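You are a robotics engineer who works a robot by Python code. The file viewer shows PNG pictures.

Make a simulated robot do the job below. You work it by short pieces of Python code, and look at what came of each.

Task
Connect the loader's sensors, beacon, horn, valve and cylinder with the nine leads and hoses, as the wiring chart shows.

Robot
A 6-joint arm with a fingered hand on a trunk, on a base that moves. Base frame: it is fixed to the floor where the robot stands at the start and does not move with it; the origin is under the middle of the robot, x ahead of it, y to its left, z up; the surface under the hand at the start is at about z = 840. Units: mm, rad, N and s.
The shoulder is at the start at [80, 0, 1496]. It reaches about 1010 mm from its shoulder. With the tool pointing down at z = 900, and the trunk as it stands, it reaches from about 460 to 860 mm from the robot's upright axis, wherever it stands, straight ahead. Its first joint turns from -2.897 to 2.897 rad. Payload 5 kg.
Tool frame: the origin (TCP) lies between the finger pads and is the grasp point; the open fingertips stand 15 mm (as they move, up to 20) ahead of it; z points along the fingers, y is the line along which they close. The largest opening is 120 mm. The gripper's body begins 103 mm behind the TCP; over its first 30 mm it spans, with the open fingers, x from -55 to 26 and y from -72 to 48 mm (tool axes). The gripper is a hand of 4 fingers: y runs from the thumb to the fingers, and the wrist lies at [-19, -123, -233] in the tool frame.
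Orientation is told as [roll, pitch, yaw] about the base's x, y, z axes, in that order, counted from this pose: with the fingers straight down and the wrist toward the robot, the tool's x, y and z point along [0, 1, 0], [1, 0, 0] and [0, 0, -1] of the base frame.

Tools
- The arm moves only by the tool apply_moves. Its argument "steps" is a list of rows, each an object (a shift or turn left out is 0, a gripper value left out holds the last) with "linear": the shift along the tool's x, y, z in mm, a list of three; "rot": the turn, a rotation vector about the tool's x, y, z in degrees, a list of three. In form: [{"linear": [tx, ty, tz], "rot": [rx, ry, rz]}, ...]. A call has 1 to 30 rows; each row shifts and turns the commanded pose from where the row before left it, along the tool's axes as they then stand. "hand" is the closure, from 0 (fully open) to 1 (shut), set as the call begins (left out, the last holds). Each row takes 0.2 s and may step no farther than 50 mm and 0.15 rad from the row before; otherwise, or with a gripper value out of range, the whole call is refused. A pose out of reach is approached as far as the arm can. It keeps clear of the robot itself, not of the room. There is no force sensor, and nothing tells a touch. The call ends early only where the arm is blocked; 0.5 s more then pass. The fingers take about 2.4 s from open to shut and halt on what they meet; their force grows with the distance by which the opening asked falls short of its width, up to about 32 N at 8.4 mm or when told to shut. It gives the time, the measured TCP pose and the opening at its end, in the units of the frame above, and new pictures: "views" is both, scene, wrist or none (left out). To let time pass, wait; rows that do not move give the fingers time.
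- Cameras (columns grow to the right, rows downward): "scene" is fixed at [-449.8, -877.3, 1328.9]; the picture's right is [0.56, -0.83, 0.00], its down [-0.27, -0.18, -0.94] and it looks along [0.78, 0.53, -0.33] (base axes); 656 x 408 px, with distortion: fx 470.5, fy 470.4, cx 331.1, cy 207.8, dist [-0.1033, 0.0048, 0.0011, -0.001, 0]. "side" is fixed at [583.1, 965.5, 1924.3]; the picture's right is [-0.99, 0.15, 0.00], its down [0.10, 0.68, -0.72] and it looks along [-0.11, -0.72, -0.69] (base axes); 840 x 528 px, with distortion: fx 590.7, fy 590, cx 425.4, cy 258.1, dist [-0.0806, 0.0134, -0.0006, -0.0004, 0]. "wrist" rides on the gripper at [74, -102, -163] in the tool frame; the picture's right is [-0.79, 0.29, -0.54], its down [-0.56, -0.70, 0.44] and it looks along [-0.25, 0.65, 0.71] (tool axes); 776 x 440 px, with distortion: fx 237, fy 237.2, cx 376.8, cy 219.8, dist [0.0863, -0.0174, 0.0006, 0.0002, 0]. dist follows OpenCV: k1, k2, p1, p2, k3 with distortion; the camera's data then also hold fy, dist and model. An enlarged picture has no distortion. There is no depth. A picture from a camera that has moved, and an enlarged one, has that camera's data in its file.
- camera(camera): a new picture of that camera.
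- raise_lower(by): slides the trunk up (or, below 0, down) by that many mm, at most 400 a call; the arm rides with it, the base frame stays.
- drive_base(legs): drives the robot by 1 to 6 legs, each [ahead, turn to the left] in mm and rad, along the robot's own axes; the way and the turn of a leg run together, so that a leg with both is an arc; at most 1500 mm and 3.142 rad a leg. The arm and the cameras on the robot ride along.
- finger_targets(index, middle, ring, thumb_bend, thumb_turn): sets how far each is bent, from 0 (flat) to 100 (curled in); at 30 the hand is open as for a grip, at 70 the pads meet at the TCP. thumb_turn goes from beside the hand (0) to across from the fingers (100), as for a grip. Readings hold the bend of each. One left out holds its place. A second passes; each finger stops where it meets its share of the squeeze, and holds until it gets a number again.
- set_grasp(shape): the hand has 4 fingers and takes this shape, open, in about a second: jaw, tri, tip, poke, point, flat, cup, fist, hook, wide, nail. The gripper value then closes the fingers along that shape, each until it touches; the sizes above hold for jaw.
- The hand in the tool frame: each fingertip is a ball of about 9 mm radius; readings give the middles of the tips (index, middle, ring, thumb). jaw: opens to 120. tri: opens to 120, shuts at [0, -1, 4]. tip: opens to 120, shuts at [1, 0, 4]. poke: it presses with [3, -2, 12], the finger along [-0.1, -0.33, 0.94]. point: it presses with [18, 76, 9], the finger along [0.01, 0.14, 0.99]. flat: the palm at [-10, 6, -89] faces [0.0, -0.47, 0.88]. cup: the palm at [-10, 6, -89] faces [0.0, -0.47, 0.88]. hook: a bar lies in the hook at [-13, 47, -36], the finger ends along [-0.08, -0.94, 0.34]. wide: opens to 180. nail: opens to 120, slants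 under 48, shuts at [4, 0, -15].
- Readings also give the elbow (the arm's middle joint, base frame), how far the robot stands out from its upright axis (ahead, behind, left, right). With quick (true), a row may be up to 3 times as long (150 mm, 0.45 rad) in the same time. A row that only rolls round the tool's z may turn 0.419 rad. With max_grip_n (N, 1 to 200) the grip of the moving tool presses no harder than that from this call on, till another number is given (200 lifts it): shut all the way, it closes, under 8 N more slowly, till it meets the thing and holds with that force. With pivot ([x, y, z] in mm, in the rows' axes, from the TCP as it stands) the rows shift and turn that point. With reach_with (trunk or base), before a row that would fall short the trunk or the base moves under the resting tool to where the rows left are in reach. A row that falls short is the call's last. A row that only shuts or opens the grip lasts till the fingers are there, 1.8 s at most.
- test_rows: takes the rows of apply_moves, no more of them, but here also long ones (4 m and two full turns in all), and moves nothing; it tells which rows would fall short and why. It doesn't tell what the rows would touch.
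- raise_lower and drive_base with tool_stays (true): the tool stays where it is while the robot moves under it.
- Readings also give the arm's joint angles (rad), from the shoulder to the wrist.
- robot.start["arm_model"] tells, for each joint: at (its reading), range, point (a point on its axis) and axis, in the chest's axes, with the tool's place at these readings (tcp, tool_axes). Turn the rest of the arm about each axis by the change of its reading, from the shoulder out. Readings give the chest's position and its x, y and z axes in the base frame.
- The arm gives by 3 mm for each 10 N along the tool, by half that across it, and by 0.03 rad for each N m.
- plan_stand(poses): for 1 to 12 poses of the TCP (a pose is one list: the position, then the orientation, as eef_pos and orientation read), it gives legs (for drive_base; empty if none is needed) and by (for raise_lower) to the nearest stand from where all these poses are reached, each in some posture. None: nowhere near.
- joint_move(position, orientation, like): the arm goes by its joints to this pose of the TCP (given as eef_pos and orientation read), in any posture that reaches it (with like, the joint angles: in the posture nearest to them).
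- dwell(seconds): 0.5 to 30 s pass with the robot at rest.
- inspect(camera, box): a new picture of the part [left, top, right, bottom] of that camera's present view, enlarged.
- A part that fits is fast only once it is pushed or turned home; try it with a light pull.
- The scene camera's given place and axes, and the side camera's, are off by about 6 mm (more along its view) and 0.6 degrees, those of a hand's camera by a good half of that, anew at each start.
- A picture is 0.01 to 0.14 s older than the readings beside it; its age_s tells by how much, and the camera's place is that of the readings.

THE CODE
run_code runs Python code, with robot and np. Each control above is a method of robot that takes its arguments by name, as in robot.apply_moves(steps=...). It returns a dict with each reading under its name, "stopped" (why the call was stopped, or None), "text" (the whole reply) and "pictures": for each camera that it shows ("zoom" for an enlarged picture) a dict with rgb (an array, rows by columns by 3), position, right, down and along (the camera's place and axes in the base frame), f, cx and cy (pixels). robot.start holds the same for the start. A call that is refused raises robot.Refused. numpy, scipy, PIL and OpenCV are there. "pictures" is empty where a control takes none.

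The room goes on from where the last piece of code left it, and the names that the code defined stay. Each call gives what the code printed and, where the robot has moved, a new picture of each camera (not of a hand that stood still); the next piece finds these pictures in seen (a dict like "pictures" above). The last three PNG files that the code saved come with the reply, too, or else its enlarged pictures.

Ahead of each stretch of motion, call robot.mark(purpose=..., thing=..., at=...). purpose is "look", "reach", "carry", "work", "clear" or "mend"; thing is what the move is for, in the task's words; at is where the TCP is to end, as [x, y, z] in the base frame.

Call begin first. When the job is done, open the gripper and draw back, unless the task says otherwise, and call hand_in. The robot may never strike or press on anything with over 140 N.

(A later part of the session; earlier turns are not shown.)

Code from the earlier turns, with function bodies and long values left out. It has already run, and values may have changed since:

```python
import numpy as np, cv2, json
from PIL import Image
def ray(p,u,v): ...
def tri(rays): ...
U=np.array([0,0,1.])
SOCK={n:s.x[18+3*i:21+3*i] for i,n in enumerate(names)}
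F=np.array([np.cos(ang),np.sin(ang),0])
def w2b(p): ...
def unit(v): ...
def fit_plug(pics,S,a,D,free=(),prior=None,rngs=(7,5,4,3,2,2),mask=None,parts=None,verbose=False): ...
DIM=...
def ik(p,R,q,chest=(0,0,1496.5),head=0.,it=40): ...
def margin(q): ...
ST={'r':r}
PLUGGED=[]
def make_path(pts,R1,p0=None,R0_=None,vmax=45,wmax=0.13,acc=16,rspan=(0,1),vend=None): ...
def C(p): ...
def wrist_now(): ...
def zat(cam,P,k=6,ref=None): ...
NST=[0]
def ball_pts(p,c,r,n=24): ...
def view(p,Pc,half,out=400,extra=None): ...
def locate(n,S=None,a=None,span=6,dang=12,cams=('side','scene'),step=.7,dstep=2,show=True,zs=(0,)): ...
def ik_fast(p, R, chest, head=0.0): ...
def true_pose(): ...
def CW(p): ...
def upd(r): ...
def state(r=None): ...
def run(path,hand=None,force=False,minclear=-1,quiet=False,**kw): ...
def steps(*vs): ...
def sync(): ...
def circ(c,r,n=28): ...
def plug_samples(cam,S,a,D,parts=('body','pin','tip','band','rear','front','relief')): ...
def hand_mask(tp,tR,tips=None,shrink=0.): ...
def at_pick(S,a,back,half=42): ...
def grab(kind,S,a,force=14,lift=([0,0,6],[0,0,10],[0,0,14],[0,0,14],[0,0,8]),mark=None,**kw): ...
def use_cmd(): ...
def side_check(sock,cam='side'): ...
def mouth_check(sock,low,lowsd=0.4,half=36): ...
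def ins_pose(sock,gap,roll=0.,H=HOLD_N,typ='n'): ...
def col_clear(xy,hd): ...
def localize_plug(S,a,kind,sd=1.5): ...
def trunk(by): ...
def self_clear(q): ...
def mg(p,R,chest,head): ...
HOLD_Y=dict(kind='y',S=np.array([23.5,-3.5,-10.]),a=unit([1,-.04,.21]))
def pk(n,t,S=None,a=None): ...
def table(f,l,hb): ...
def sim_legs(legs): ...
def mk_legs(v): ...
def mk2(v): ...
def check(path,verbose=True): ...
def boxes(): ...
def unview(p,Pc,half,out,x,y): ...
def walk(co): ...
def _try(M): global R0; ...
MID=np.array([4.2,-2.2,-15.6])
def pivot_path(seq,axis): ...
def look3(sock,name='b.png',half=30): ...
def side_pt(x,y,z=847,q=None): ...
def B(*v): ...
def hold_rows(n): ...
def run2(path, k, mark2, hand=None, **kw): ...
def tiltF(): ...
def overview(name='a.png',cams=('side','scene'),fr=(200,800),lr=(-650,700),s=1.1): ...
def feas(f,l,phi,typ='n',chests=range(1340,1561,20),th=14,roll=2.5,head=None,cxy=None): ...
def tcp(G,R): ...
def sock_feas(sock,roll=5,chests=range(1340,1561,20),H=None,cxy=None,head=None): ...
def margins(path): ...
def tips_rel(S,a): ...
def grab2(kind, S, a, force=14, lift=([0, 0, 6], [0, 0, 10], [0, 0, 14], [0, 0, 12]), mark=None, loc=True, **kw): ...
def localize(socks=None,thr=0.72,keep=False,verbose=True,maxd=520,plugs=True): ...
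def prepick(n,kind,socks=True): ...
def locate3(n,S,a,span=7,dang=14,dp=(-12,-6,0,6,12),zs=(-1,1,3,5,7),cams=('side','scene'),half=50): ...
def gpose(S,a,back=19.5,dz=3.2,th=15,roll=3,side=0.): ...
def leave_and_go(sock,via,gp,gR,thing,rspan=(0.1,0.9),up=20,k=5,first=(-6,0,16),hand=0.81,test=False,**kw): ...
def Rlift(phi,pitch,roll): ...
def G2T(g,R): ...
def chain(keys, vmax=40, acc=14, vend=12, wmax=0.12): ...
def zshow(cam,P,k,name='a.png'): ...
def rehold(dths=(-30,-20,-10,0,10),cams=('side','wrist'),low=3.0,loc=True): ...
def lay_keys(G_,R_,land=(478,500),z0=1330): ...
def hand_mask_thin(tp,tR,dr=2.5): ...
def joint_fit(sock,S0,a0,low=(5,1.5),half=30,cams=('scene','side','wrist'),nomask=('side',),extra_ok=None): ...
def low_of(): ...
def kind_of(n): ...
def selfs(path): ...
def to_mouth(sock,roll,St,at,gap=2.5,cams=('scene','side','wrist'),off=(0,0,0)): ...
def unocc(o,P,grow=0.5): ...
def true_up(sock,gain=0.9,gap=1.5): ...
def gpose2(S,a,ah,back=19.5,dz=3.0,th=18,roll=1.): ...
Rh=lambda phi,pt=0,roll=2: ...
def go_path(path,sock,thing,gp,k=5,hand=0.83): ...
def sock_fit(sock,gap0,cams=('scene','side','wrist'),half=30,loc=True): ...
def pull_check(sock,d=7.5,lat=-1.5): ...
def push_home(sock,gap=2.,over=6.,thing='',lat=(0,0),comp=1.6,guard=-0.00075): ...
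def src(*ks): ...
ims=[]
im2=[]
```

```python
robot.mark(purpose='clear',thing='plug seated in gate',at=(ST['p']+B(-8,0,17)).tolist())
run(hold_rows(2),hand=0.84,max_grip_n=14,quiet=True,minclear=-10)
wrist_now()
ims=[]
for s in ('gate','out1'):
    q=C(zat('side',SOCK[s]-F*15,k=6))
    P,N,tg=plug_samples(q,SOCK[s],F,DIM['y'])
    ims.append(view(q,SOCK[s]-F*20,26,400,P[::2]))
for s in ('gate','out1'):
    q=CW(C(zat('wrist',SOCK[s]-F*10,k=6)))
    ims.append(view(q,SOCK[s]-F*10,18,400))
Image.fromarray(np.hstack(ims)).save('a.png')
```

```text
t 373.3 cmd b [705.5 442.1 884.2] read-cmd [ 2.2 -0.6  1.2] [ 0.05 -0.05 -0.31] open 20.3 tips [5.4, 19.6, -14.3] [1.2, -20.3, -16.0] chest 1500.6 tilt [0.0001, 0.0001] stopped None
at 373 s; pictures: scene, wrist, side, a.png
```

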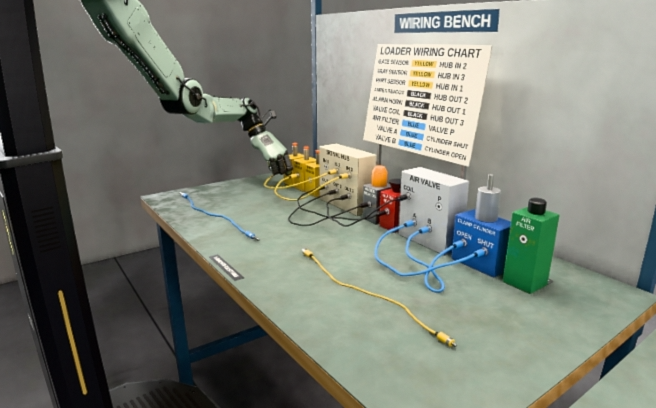

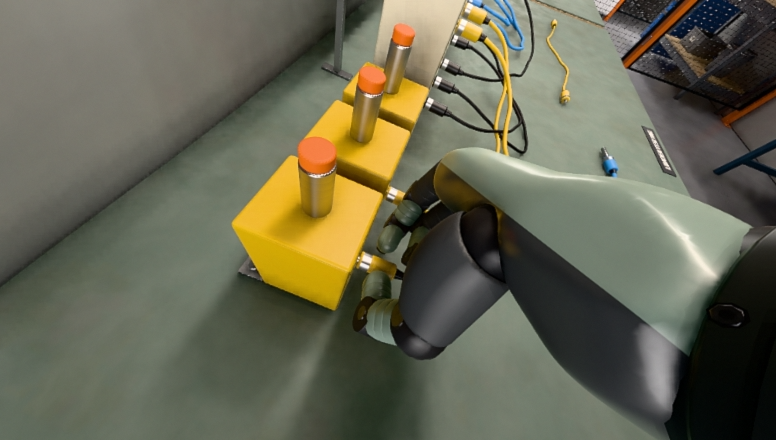

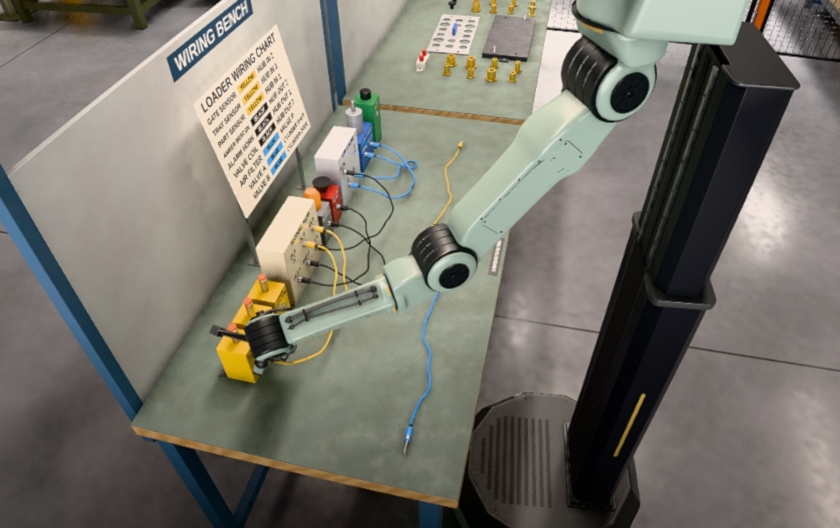

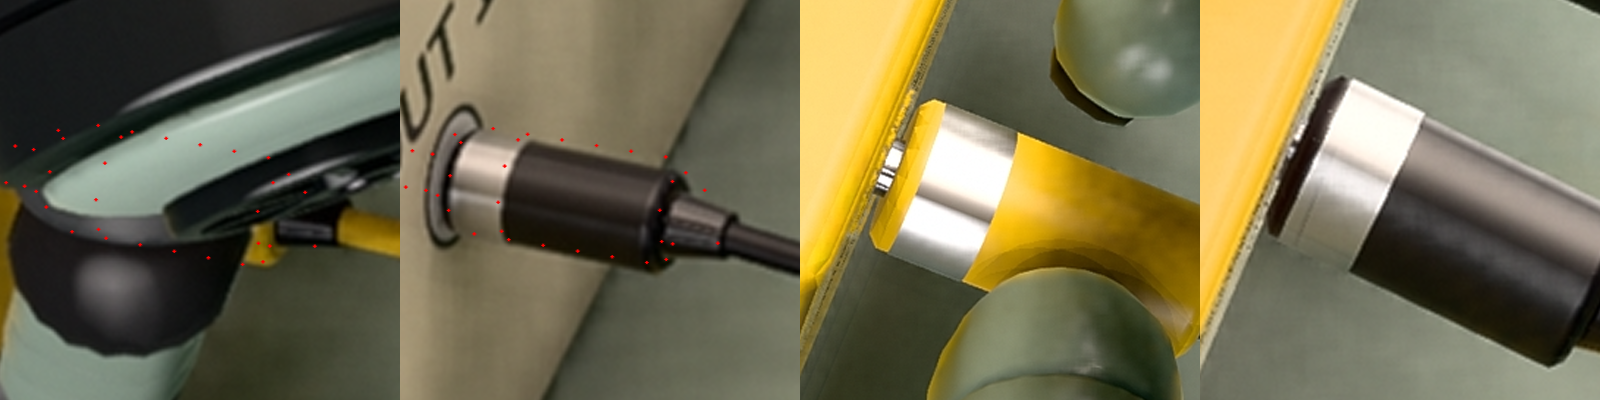

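```python
Z_,ob=localize(thr=0.6)
tp,tR=true_pose(); print('true-cmd',w2b(tp-ST['p']).round(2),'pinch(MID)-socket',w2b(tp+tR@MID-SOCK['gate']).round(1),'cmd',w2b(ST['p']+ST['R']@MID-SOCK['gate']).round(1))
q=CW(C(zat('wrist',SOCK['gate']-F*15,k=4.5))); mk=hand_mask(tp,tR); P0=SOCK['gate']
m2=lambda q,P: mk(q,P)&(P@F<P0@F-0.5)
def pr(s,b):
    e=s+b*((P0-s)@F)/(b@F)-P0; return e/1.0
S2,a2,d,info=fit_plug([q],P0-F*1,unit(F+U*0.05),DIM['y'],rngs=(6,5,4,3,2,1.5,1.2),mask=m2,prior=pr)
print(w2b(S2-P0).round(2),np.degrees(w2b(a2)[1:]).round(1),info['rms'],info['n'])
ft=tips_rel(S2,a2)
ims=[]
for c in ('scene','side'):
    qq=C(zat(c,P0-F*15)); P,N,tg=plug_samples(qq,S2,a2,DIM['y']); ims.append(view(qq,P0-F*20,35,500,np.vstack([ball_pts(qq,f_,9) for f_ in ft]+[P[::2]])))
P,N,tg=plug_samples(q,S2,a2,DIM['y']); ims.append(view(q,P0-F*20,35,500,P[m2(q,P)]))
Image.fromarray(np.hstack(ims)).save('a.png')
```

```text
loc dev b [0. 0. 0.] [0. 0. 0.] {} plugs {} missed []
true-cmd [1.26 0.74 0.38] pinch(MID)-socket [-17.5  -0.2   5.9] cmd [-18.8  -1.    5.5]
[-0.31  1.76  1.32] [2.8 2.3] 0.5792948346084077 [40]
tips rel plug (back,left,up): [[16.7, -22.7, 1.1], [19.1, 17.0, 6.2]]
at 373 s; pictures: a.png
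```

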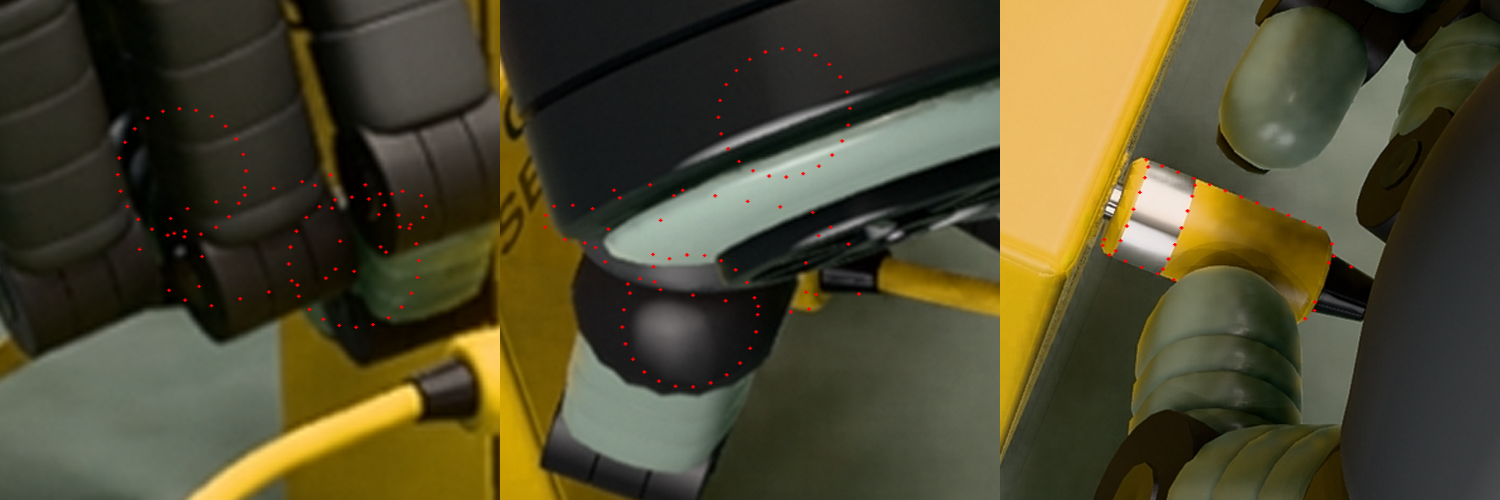

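```python
robot.mark(purpose='mend',thing='press the plug in GATE SENSOR fully home',at=(ST['p']+B(7,0.5,-1)).tolist())
run(steps([-2.5,0.3,-1.0],[-1.0,0.2,-0.8])+[(ST['p']+B(-3.5,0.5,-1.8),ST['R'])]*2,hand=1.0,max_grip_n=21,quiet=True,minclear=-10)
ST['t0']=tiltF()
run(steps([2.4,0,0.3],[2.4,0,0.3],[2.2,0,0.2],[2.0,0,0.2],[1.5,0,0]),quiet=True,minclear=-10)
print(tiltF()-ST['t0'])
use_cmd(); ST['dev'][NST[0]]*=0; look3('gate')
```

```text
t 374.6 cmd b [702.  442.6 882.4] read-cmd [-0.5 -1.5 -0.6] [ 0.1   0.01 -0.53] open 7.6 tips [8.8, 10.5, -15.1] [4.3, -15.5, -18.2] chest 1500.6 tilt [-0.0001, 0.0] stopped None
t 376.2 cmd b [712.5 442.6 883.4] read-cmd [-6.5 -0.4 -0.8] [-0.01  0.07 -0.18] open 5.8 tips [4.9, 9.5, -14.5] [0.0, -15.0, -18.1] chest 1500.6 tilt [-0.0017, 0.0009] stopped None
-0.001817182944172845
at 376 s; pictures: scene, wrist, side, b.png
```

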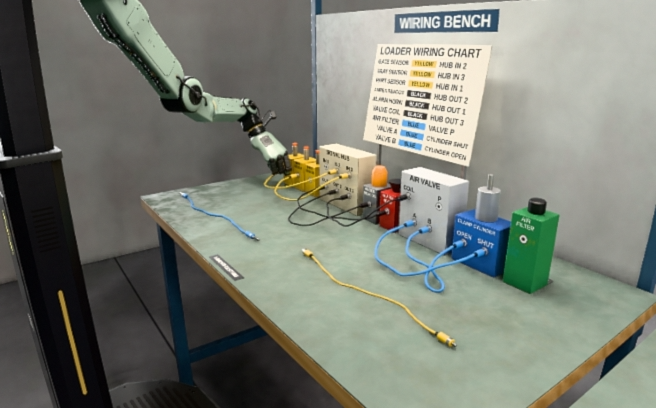

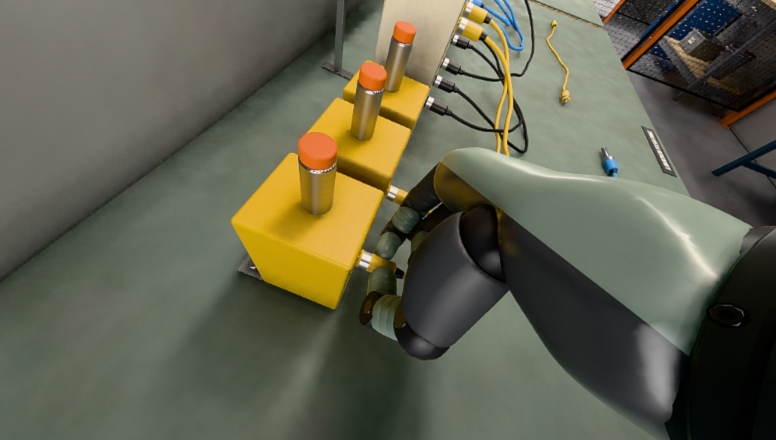

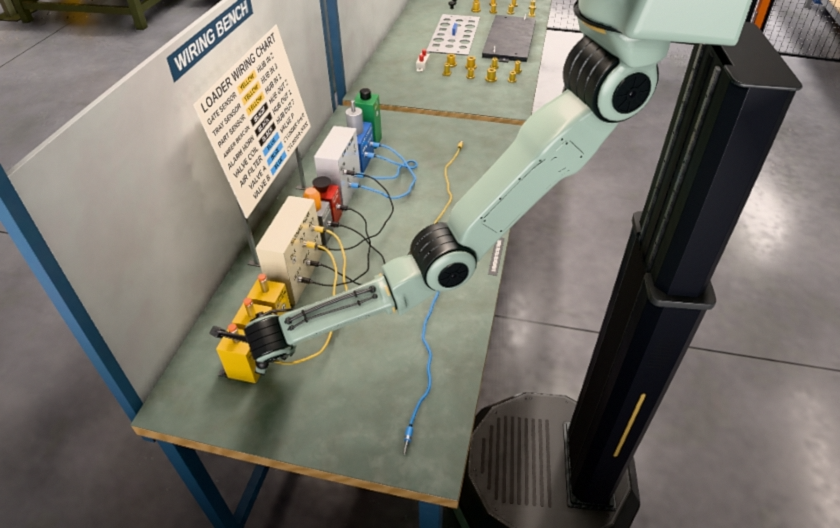

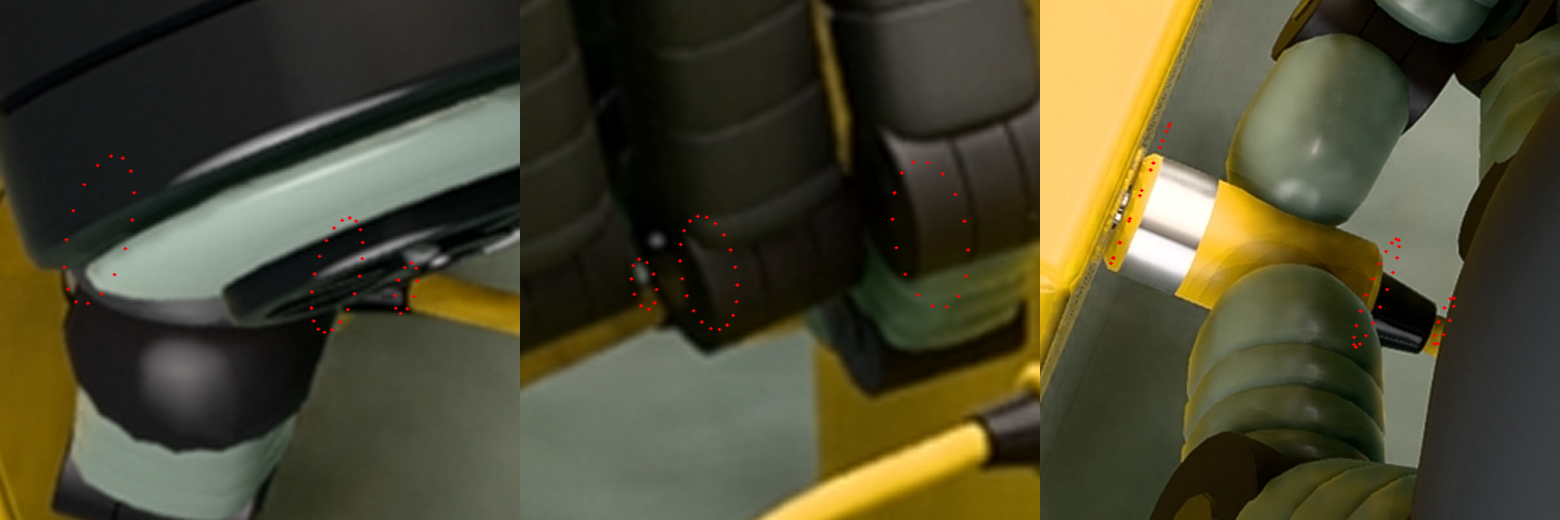

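```python
def gapviews(s):
    wrist_now()
    q=C(zat('side',SOCK[s]-F*15,k=6)); P,N,tg=plug_samples(q,SOCK[s],F,DIM['y'])
    a=view(q,SOCK[s]-F*20,26,400,P[::2])
    q=CW(C(zat('wrist',SOCK[s]-F*10,k=6)))
    return np.vstack([a,view(q,SOCK[s]-F*6,12,400)])
g1=gapviews('gate')
robot.mark(purpose='work',thing='light pull on the plug in GATE SENSOR',at=(ST['p']+B(-10.5,0,0)).tolist())
run(steps([-4,0,0],[-3.5,0,0],[-3,0,0]),quiet=True,minclear=-10)
print(tiltF()-ST['t0'])
g2=gapviews('gate')
Image.fromarray(np.hstack([g1,g2])).save('a.png')
```

```text
t 377.5 cmd b [702.  442.6 883.4] read-cmd [ 1.8  1.6 -0.7] [ 0.05 -0.1  -0.26] open 5.6 tips [5.2, 9.8, -14.5] [2.8, -15.9, -17.2] chest 1500.7 tilt [0.0004, -0.0001] stopped None
0.0005023234332623996
at 378 s; pictures: scene, wrist, side, a.png
```

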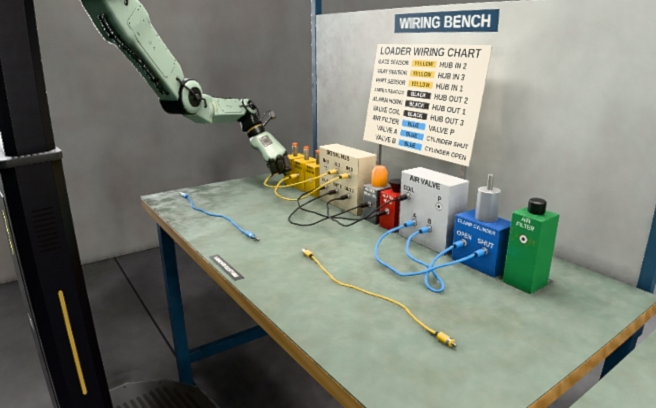

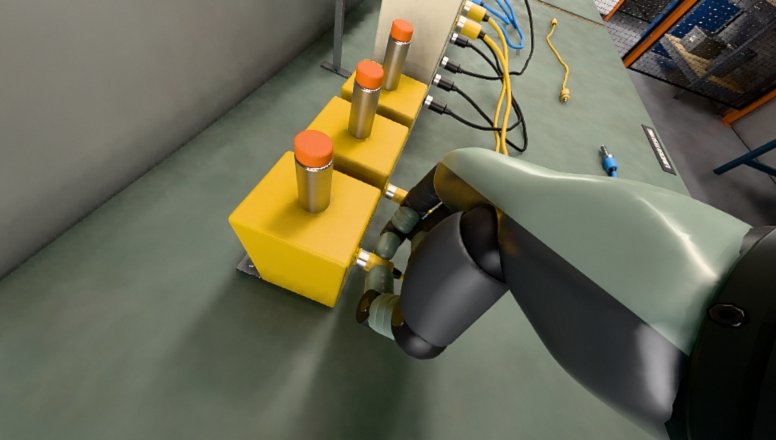

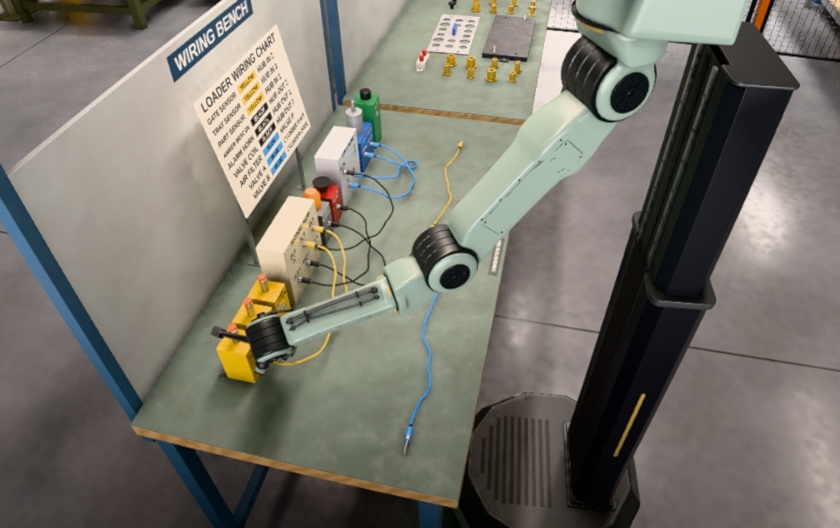

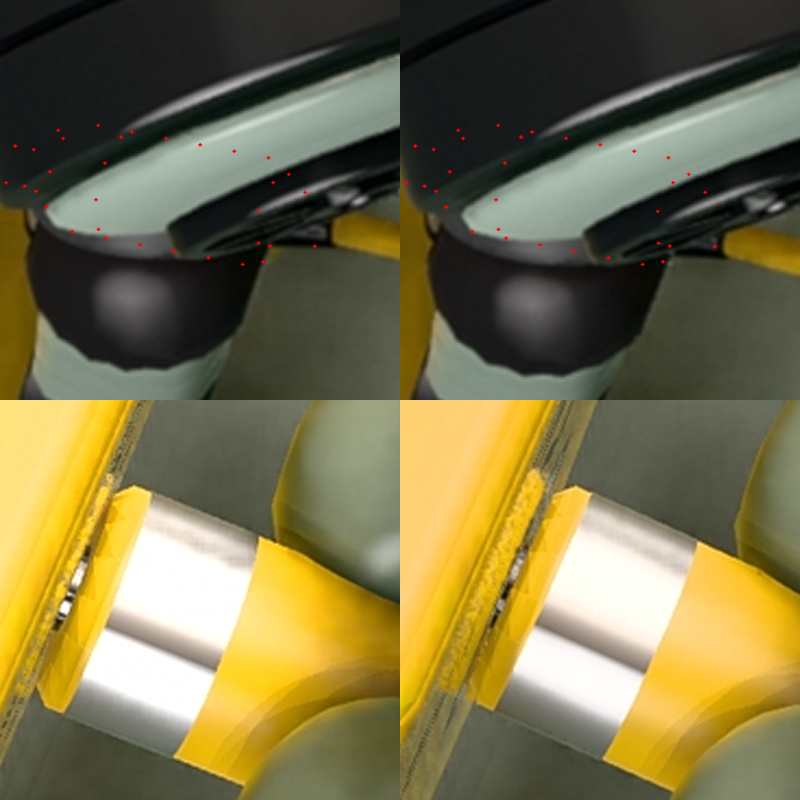

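```python
PLUGGED.append('gate')
S_,a_=locate('Y3L',span=6,dang=12)
gp,gR=gpose(S_,a_,19.8,2.6,20,2.5)
G0=w2b(ST['p']+ST['R']@MID); Gp=w2b(gp+gR@MID); print(G0,Gp)
keys=[((G0+[-8,0,17]),ST['R']),((G0+[-30,-10,65]),Rh(4,0,6)),((600,300,1020),Rh(28,0,3)),((520,100,1010),Rh(58,0,2.5)),((462,-75,950),Rh(85,2,2.5)),(Gp+[0,0,50],gR),(Gp+[0,0,20],gR)]
path=hold_rows(2)+chain(keys,vmax=45,acc=16,vend=10,wmax=0.13)
check(path); print(margins(path)); print(selfs(path))
```

```text
Y3L score 5.93 S [455.1 -90.2 846.8] dir 87.8 pitch -0.3 rms 0.7 [27, 71]
[700.88850828 442.77170317 899.65093441] [ 453.76270296 -109.81043894  849.48495472]
23 rows; ik True margin 0.21 maxdq 0.30 self 39 clear [(0.7, 'plug_gate', 'mDIP'), (11.3, 'sens', 'iDIP'), (13.0, 'plug_tray', 'iDIP'), (19.9, 'table', 'ttip')] qend [ 1.2   0.22  1.31  0.76 -1.46 -1.  ]
[(4, 0.48), (4, 0.48), (4, 0.44), (4, 0.35), (4, 0.28), (4, 0.21), (4, 0.21), (4, 0.25), (4, 0.32), (4, 0.41), (2, 0.44), (2, 0.38), (2, 0.35), (2, 0.35), (2, 0.39), (2, 0.47), (4, 0.52), (4, 0.45), (4, 0.42), (4, 0.44), (4, 0.49), (4, 0.53), (4, 0.54)]
[199, 199, 195, 191, 191, 179, 158, 140, 121, 102, 84, 55, 38, 38, 52, 71, 87, 94, 98, 101, 102, 102, 102]
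at 378 s; pictures: loc.png
```

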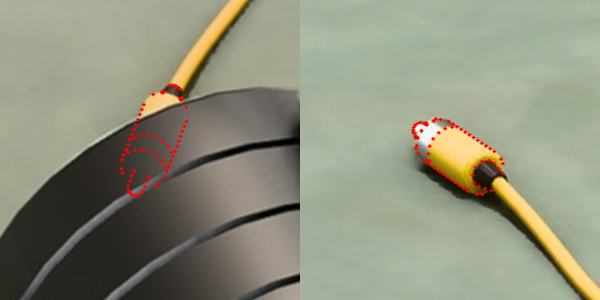

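```python
go_path(path,'gate','last yellow lead, left plug',gp,hand=0.84)
try: S_,a_=locate('Y3L',span=3,dang=6)
except Exception as e: print(e)
prepick('Y3L','y')
```

```text
t 380.3 cmd b [680.4 434.2 934. ] read-cmd [2.3 1.1 0.8] [ 0.25 -0.02 -0.64] open 20.7 tips [4.5, 18.7, -15.1] [2.9, -19.8, -17.5] chest 1500.8 tilt [0.0001, 0.0003] stopped None
t 384.8 cmd b [ 456.7 -108.5  853.5] read-cmd [-1.5  0.3 -1.8] [ 0.05 -0.14 -0.59] open 25.5 tips [4.8, 21.8, -14.6] [3.3, -22.5, -17.1] chest 1499.4 tilt [-0.0001, -0.0001] stopped None
Y3L score 7.75 S [455.  -90.4 847. ] dir 87.8 pitch 0.1 rms 0.53 [68, 48]
loc dev b [-0.49 -1.03  0.02] [-0.01  0.   -0.04] {'P': (0.94, 0.1)} plugs {} missed []
plug seen off by [0.32 1.28 1.19] rms 0.86 [52]
true-cmd [-1.94 -0.09 -3.74]
tips rel plug (back,left,up): [[18.9, -21.5, 19.1], [20.9, 22.8, 18.9]]
at 385 s; pictures: scene, wrist, side, loc.png, a.png
```

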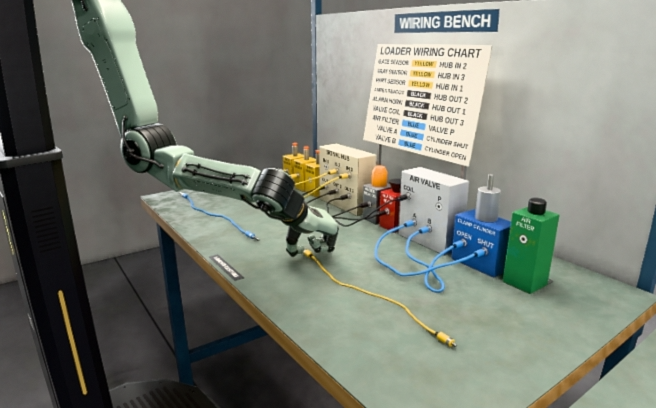

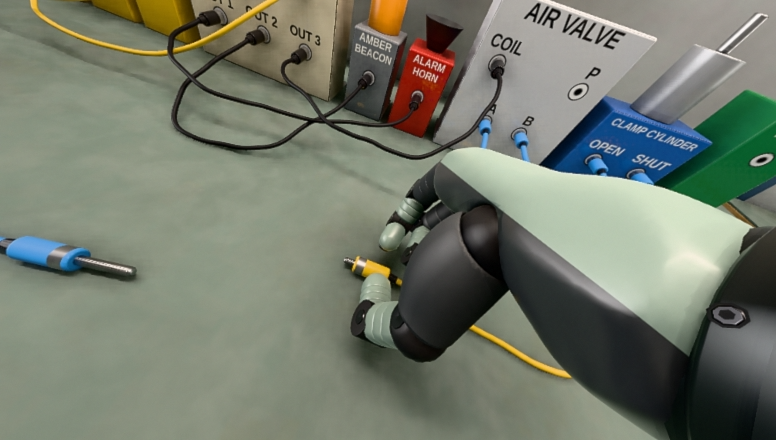

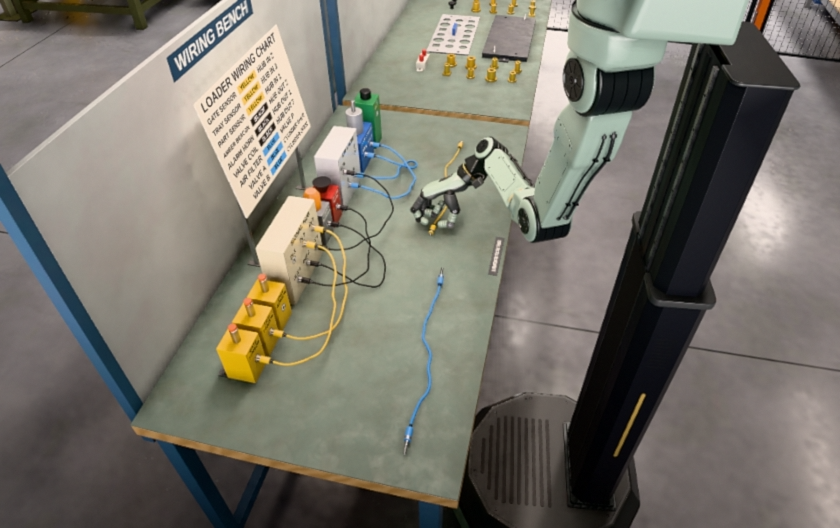

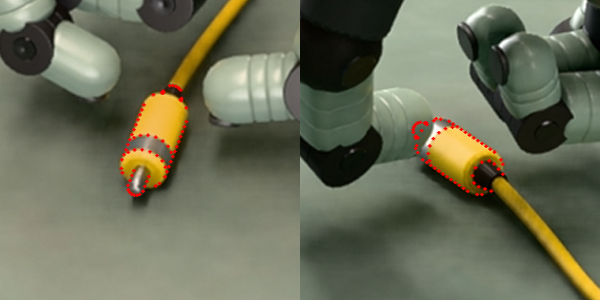

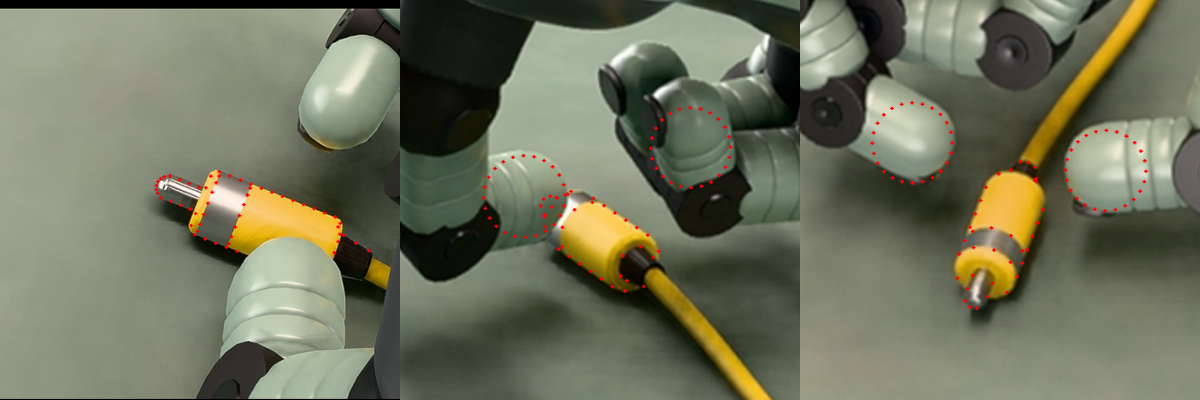

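```python
gp,gR=gpose(S_,a_,19.8,2.0,20,2.5)
sync()
run(make_path([gp+U*8,gp],gR,acc=10,vend=6),minclear=-3,quiet=True)
ok=grab2('y',S_,a_,14,lift=([0,0,6],[0,1,10],[0,4,14],[0,6,12]),mark=dict(purpose='carry',thing='last yellow lead, plug to HUB IN 1',at=ins_pose('in1',25,-7,H=HOLD_Y)[0].tolist()),zprior=(3.0,1.2))
print(low_of())
```

```text
true-cmd [-1.94 -0.09 -3.74] [ 0.15 -0.16 -0.44]
t 385.9 cmd b [ 456.6 -108.7  833.1] read-cmd [1.8 1.6 1.9] [-0.01 -0.25 -0.05] open 25.5 tips [4.8, 21.8, -14.6] [3.3, -22.5, -17.1] chest 1499.4 tilt [-0.0001, 0.0] stopped None
t 388.0 cmd b [ 456.6 -108.7  833.1] read-cmd [2.  1.3 1.9] [-0.01 -0.25 -0.05] open 6.3 tips [5.0, 9.4, -15.6] [1.9, -15.9, -16.7] chest 1499.3 tilt [0.0, -0.0001] stopped None
t 389.3 cmd b [456.6 -97.7 875.1] read-cmd [1.6 1.9 2.1] [-0.07 -0.13 -0.05] open 6.3 tips [5.0, 9.4, -15.6] [1.9, -15.9, -16.7] chest 1499.3 tilt [0.0, 0.0] stopped None
loc dev b [ 0.08 -0.13  0.61] [-0.01 -0.02 -0.  ] {'P': (0.94, 0.0)} plugs {} missed []
in hand: back 19.4 low 3.56 y -2.16 theta 19.9 yaw -3.0 rms 0.95 ['scene', 'side', 'wrist'] [11, 54, 49] sd [0.05 0.   0.08] [0.17 0.24]
(3.56, 19.4)
at 389 s; pictures: scene, wrist, side, a.png
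```

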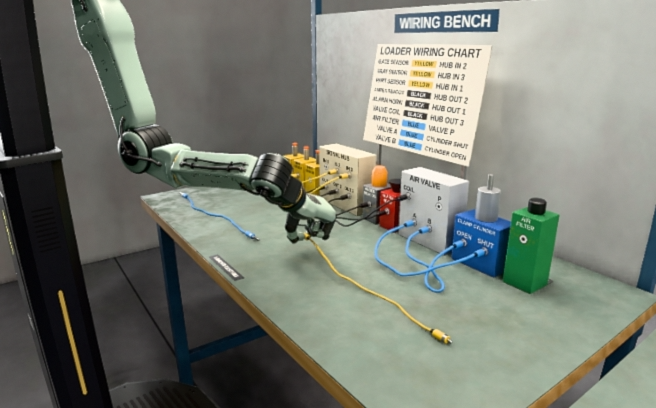

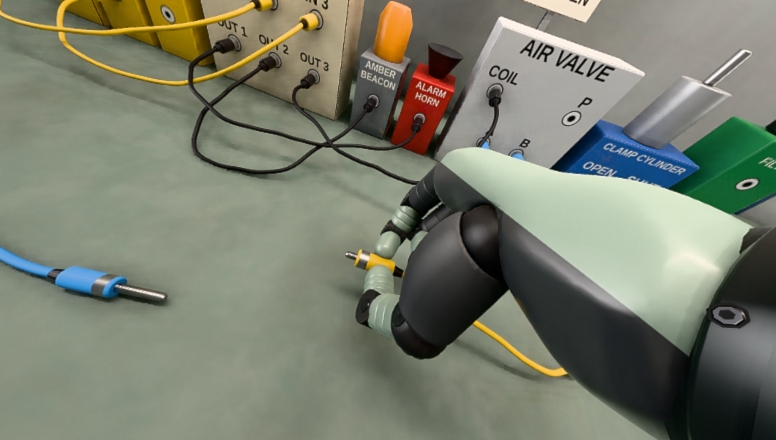

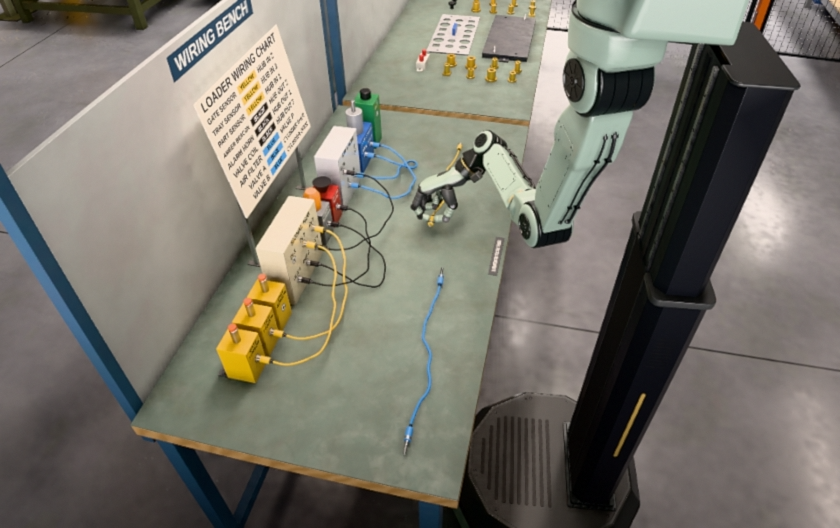

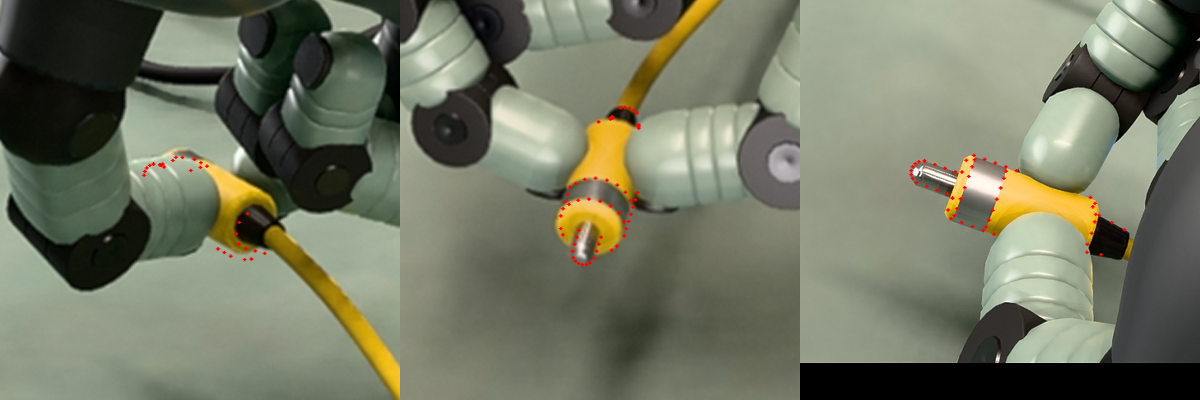

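```python
def tryk(keys,**kw):
    path=chain(keys,**kw); check(path); print([m for m in margins(path)]); print(selfs(path)); return path
print(w2b(ST['p']+ST['R']@MID))
keys=[((462,-40,965),Rlift(84,14,6)),((480,80,1075),Rlift(72,28,12)),((510,260,1185),Rlift(55,42,22)),((530,430,1280),Rlift(42,54,28)),((540,560,1320),Rlift(35,60,30))]
path=tryk(keys,vmax=40,acc=12,vend=6,wmax=0.12)
```

```text
[453.64984622 -98.95157493 891.03903215]
25 rows; ik True margin 0.05 maxdq 0.44 self -72 clear [(48.3, 'table', 'ttip'), (172.2, 'plug_horn', 'iPIP'), (180.4, 'plug_coil', 'iPIP'), (184.8, 'plug_beacon', 'iDIP')] qend [-0.93  0.13  2.14 -1.37 -1.15  1.86]
[(4, 0.48), (4, 0.44), (4, 0.4), (4, 0.38), (4, 0.38), (4, 0.4), (4, 0.44), (2, 0.44), (2, 0.35), (2, 0.27), (2, 0.19), (2, 0.14), (2, 0.09), (2, 0.06), (2, 0.05), (2, 0.05), (2, 0.07), (2, 0.11), (2, 0.17), (2, 0.23), (2, 0.3), (2, 0.35), (2, 0.39), (2, 0.42), (2, 0.43)]
[100, 99, 97, 94, 90, 85, 77, 64, 47, 25, -3, -34, -62, -72, -65, -39, -5, 30, 62, 84, 93, 99, 103, 105, 106]
at 389 s; pictures: none, as the robot has not moved
```

```python
def mg2(g,R):
    q=ik_fast(G2T(g,R),R,ST['chest'],ST['head'])
    if q is None: return -1,-99
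    return round(float(margin(q).min()),2),int(self_clear(q))
for l_,z_ in ((100,1030),(200,1060),(300,1100),(400,1170),(480,1250)):
    best=[]
    for f_ in (505,):
        for ph in (30,45,60,75,90):
            for pt in (0,15,30,45):
                for ro in (-20,-10,0,10,20,30):
                    m,s=mg2((f_,l_,z_),Rlift(ph,pt,ro)); best.append((round(min(m,s/150),2),m,s,f_,ph,pt,ro))
    best.sort(reverse=True); print(l_,z_,best[:4]); print('    pt30',[b for b in best if b[5]==30][:3])
```

```text
100 1030 [(0.51, 0.53, 77, 505, 75, 45, 10), (0.49, 0.59, 73, 505, 75, 45, 30), (0.49, 0.57, 73, 505, 75, 45, 20), (0.48, 0.48, 84, 505, 90, 30, 30)]
    pt30 [(0.48, 0.48, 84, 505, 90, 30, 30), (0.47, 0.47, 80, 505, 75, 30, 0), (0.44, 0.59, 66, 505, 75, 30, 10)]
200 1060 [(0.46, 0.46, 74, 505, 90, 45, 10), (0.45, 0.52, 67, 505, 90, 45, 20), (0.43, 0.54, 65, 505, 90, 45, 30), (0.41, 0.5, 62, 505, 90, 30, 10)]
    pt30 [(0.41, 0.5, 62, 505, 90, 30, 10), (0.38, 0.38, 80, 505, 90, 30, 0), (0.37, 0.37, 63, 505, 75, 30, -10)]
300 1100 [(0.42, 0.42, 70, 505, 90, 45, -10), (0.33, 0.43, 50, 505, 90, 45, 0), (0.32, 0.32, 86, 505, 90, 30, -10), (0.31, 0.31, 88, 505, 90, 45, -20)]
    pt30 [(0.32, 0.32, 86, 505, 90, 30, -10), (0.3, 0.3, 57, 505, 90, 30, 0), (0.25, 0.25, 80, 505, 75, 30, -20)]
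400 1170 [(0.35, 0.35, 70, 505, 30, 30, 30), (0.28, 0.28, 76, 505, 30, 30, 20), (0.25, 0.3, 37, 505, 30, 45, 20), (0.25, 0.25, 99, 505, 90, 45, -20)]
    pt30 [(0.35, 0.35, 70, 505, 30, 30, 30), (0.28, 0.28, 76, 505, 30, 30, 20), (0.21, 0.21, 82, 505, 30, 30, 10)]
480 1250 [(0.35, 0.35, 91, 505, 30, 45, 30), (0.32, 0.32, 107, 505, 30, 30, 30), (0.3, 0.3, 95, 505, 30, 45, 20), (0.29, 0.29, 112, 505, 45, 15, 30)]
    pt30 [(0.32, 0.32, 107, 505, 30, 30, 30), (0.24, 0.24, 112, 505, 30, 30, 20), (0.22, 0.22, 94, 505, 45, 30, 30)]
at 389 s; pictures: none, as the robot has not moved
```

```python
def evalk(keys):
    path=chain(keys,vmax=40,acc=12,vend=6,wmax=0.12); q=ST['q'].copy(); m=9; s=1e9; dq=0; tot=0
    for p,R in path:
        q1,ok=ik(p,R,q,ST['chest'],ST['head'])
        if not ok: return -1,-99,9,99
        d=np.abs(q1-q).max(); dq=max(dq,d); tot+=d; q=q1; m=min(m,margin(q).min()); s=min(s,self_clear(q))
    return m,s,dq,len(path)
res_=[]
import itertools
for (f2,z2),(f3,z3),(ph2,pt2,ro2),(ph3,pt3,ro3) in itertools.product([(510,1030),(530,1060)],[(540,1100),(555,1140)],[(60,20,8),(45,18,15),(65,25,0)],[(35,28,24),(30,25,28)]):
    keys=[((462,-30,950),Rlift(82,10,4)),((f2,190,z2),Rlift(ph2,pt2,ro2)),((f3,390,z3),Rlift(ph3,pt3,ro3)),((545,510,1240),Rlift(33,45,30)),((540,565,1320),Rlift(35,60,30))]
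    m,s,dq,n=evalk(keys); res_.append((round(min(m,s/150),2),round(m,2),int(s),round(dq,2),n,(f2,z2),(f3,z3),(ph2,pt2,ro2),(ph3,pt3,ro3)))
res_.sort(reverse=True)
for r in res_[:6]: print(r)
```

```text
(np.float64(-0.05), np.float64(0.2), -7, np.float64(0.32), 28, (530, 1060), (555, 1140), (65, 25, 0), (30, 25, 28))
(np.float64(-0.05), np.float64(0.2), -8, np.float64(0.34), 27, (530, 1060), (555, 1140), (65, 25, 0), (35, 28, 24))
(np.float64(-0.14), np.float64(0.21), -20, np.float64(0.39), 26, (530, 1060), (555, 1140), (60, 20, 8), (30, 25, 28))
(np.float64(-0.14), np.float64(0.21), -20, np.float64(0.38), 26, (530, 1060), (555, 1140), (60, 20, 8), (35, 28, 24))
(np.float64(-0.15), np.float64(0.22), -22, np.float64(0.34), 28, (530, 1060), (540, 1100), (65, 25, 0), (30, 25, 28))
(np.float64(-0.16), np.float64(0.23), -24, np.float64(0.37), 27, (530, 1060), (540, 1100), (65, 25, 0), (35, 28, 24))
at 389 s; pictures: none, as the robot has not moved
```

```python
def mk_keys(x):
    return [((462,-30,935),Rlift(82,6,2)),((x[0],150,x[1]),Rlift(x[2],x[3],x[4])),((x[5],330,x[6]),Rlift(x[7],x[8],x[9])),((x[10],480,x[11]),Rlift(x[12],x[13],x[14])),((540,565,1320),Rlift(35,60,30))]
x=np.array([525,985,60,10,0, 555,1030,35,12,12, 555,1160,30,30,26.]); sg=np.array([6,12,7,6,6, 6,15,7,6,6, 6,20,5,6,5.])
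def cost(x):
    m,s,dq,n=evalk(mk_keys(x)); return -min(m,s/150,0.3)+0.002*max(0,x[0]-520)+0.002*max(0,x[5]-550)+0.002*max(0,x[10]-555)+0.01*max(0,n-26)+0.5*max(0,dq-0.3)+0.003*max(0,1000-x[6]),(round(m,2),int(s),round(dq,2),n)
rng=np.random.default_rng(0); c,inf=cost(x); print(c,inf)
import time; t_=time.time()
while time.time()-t_<40:
    y=x+sg*rng.normal(size=15)*(rng.random(15)<0.5); c2,i2=cost(y)
    if c2<c: x,c,inf=y,c2,i2
print(c,inf,x.round(0))
path=tryk(mk_keys(x),vmax=40,acc=12,vend=6,wmax=0.12)
```

```text
-0.0145742887413524 (np.float64(0.37), 8, np.float64(0.33), 27)
-0.3 (np.float64(0.31), 46, np.float64(0.25), 26) [ 514. 1010.   57.   -0.   -9.  544. 1036.   43.   11.    6.  552. 1203.   29.   41.   25.]
26 rows; ik True margin 0.31 maxdq 0.25 self 47 clear [(46.5, 'table', 'ttip'), (128.4, 'plug_in2', 'iDIP'), (132.0, 'plug_in3', 'iPIP'), (144.4, 'hub', 'iPIP')] qend [-0.94  0.14  2.13 -1.37 -1.15  1.87]
[(4, 0.49), (4, 0.48), (4, 0.48), (4, 0.5), (4, 0.53), (2, 0.49), (2, 0.41), (2, 0.36), (2, 0.33), (2, 0.32), (2, 0.31), (2, 0.33), (2, 0.37), (2, 0.4), (2, 0.42), (2, 0.44), (2, 0.46), (2, 0.47), (2, 0.48), (2, 0.49), (2, 0.48), (2, 0.47), (2, 0.46), (2, 0.45), (2, 0.44), (2, 0.44)]
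[99, 97, 93, 87, 79, 69, 65, 67, 68, 61, 51, 46, 50, 61, 73, 84, 89, 94, 99, 102, 104, 105, 106, 107, 107, 107]
at 389 s; pictures: none, as the robot has not moved
```

```python
run(path,max_grip_n=18,quiet=True)
ims=[]
for c in ('scene','side'):
    q=C(zat(c,B(540,520,1060),k=1.8)); ims.append(cv2.resize(q['rgb'],(780,490)))
Image.fromarray(np.hstack(ims)).save('a.png')
```

```text
t 394.9 cmd b [ 554.9  568.1 1314.1] read-cmd [-0.4  1.1  0.5] [-0.13  0.15  0.05] open 3.6 tips [4.7, 9.0, -13.5] [1.9, -15.9, -16.7] chest 1499.3 tilt [0.0001, 0.0] stopped None
at 396 s; pictures: scene, wrist, side, a.png
```

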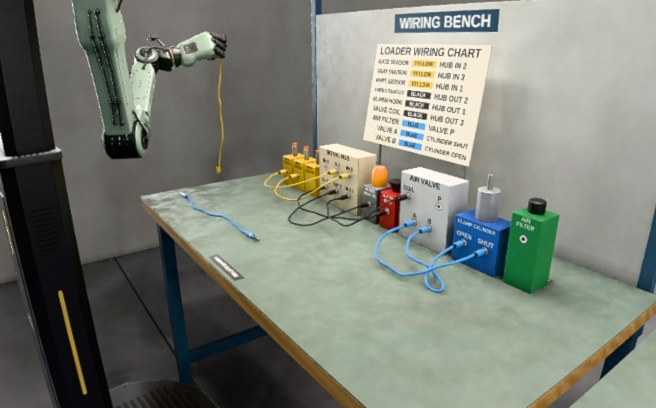

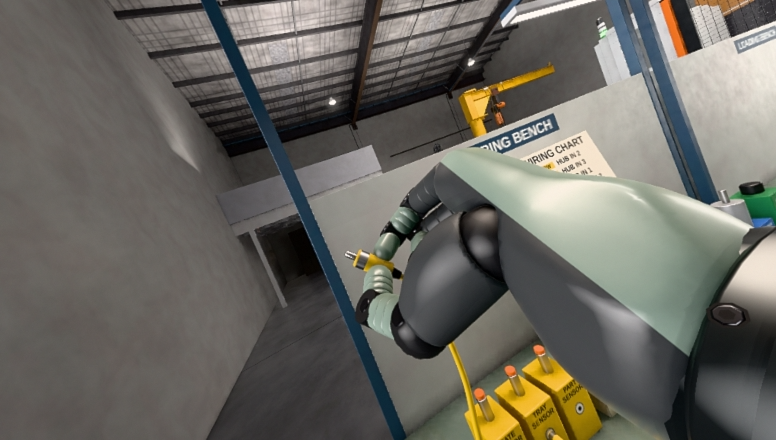

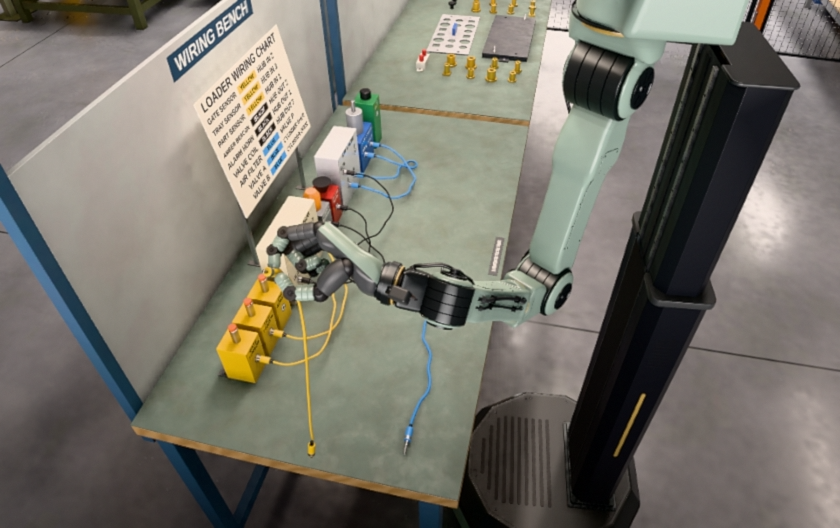

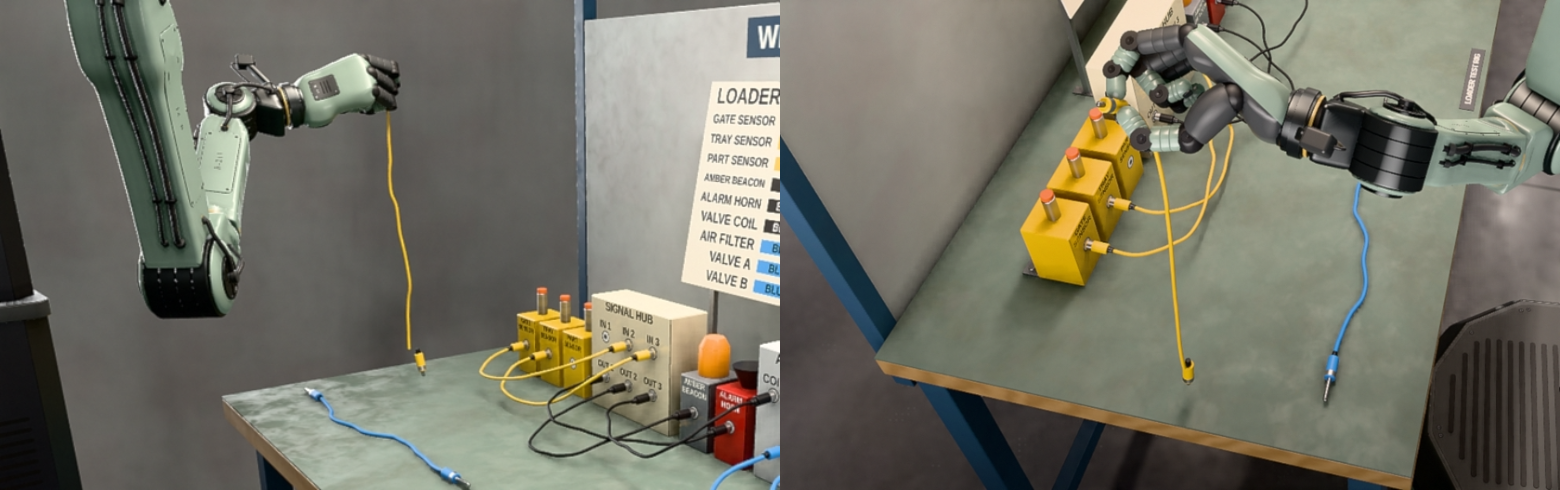

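```python
def lowest(col='y',P=B(540,560,890),k=4):
    rays=[];ims=[]
    for c in ('scene','side'):
        q=C(zat(c,P,k=k)); ims.append(cv2.resize(q['rgb'],(780,490))); rays.append(q)
    Image.fromarray(np.hstack(ims)).save('a.png'); return rays
qs=lowest(); print([q['rgb'].shape for q in qs]); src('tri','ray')
```

```text
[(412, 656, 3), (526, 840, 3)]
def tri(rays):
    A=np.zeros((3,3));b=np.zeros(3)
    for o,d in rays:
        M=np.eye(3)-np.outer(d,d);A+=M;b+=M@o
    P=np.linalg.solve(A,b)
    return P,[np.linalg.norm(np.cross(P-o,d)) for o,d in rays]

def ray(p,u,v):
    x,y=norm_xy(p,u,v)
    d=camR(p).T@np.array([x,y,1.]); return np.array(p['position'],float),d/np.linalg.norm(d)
at 398 s; pictures: a.png
```

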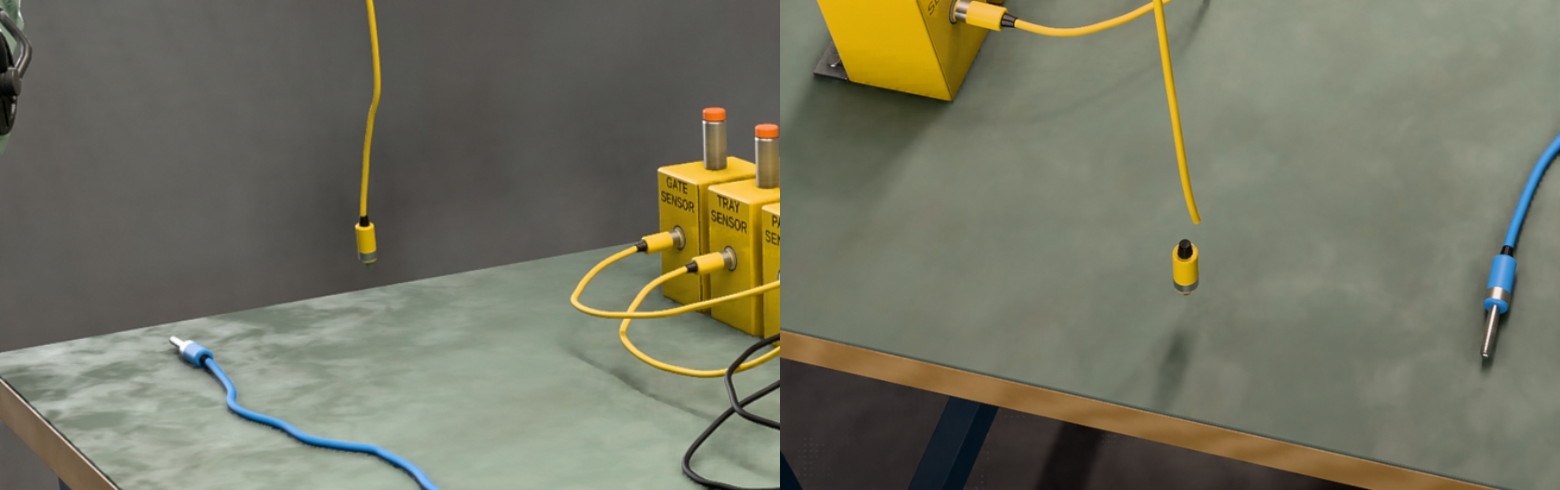

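```python
def ylow(q,col='y'):
    hsv=cv2.cvtColor(q['rgb'],cv2.COLOR_RGB2HSV)
    m=((hsv[...,0]>17)&(hsv[...,0]<32)&(hsv[...,1]>150)&(hsv[...,2]>110)) if col=='y' else ((hsv[...,0]>98)&(hsv[...,0]<115)&(hsv[...,1]>110)&(hsv[...,2]>120))
    m=cv2.morphologyEx(m.astype(np.uint8),cv2.MORPH_OPEN,np.ones((11,11),np.uint8))
    n,lab,st,ce=cv2.connectedComponentsWithStats(m); h,w=m.shape
    c=[(np.hypot(ce[i][0]-w/2,ce[i][1]-h/2),ce[i]) for i in range(1,n) if st[i,4]<2500]
    return min(c,key=lambda x:x[0])[1] if c else None
for i in range(8):
    q=C(zat('side',B(540,560,890),k=4)); uv=ylow(q)
    o,d=ray(q,*uv); t=(900-o[2])/d[2]; print(w2b(o+d*t).round(0))
q=C(zat('scene',B(540,560,890),k=4)); uv2=ylow(q); print(w2b(tri([(o,d),ray(q,*uv2)])[0]).round(0))
```

```text
[553. 599. 900.]
[567. 570. 900.]
[528. 505. 900.]
[485. 501. 900.]
[500. 565. 900.]
[539. 595. 900.]
[563. 564. 900.]
[539. 517. 900.]
[525. 519. 888.]
at 403 s; pictures: 1524_zoom.png, 1525_zoom.png, 1526_zoom.png
```

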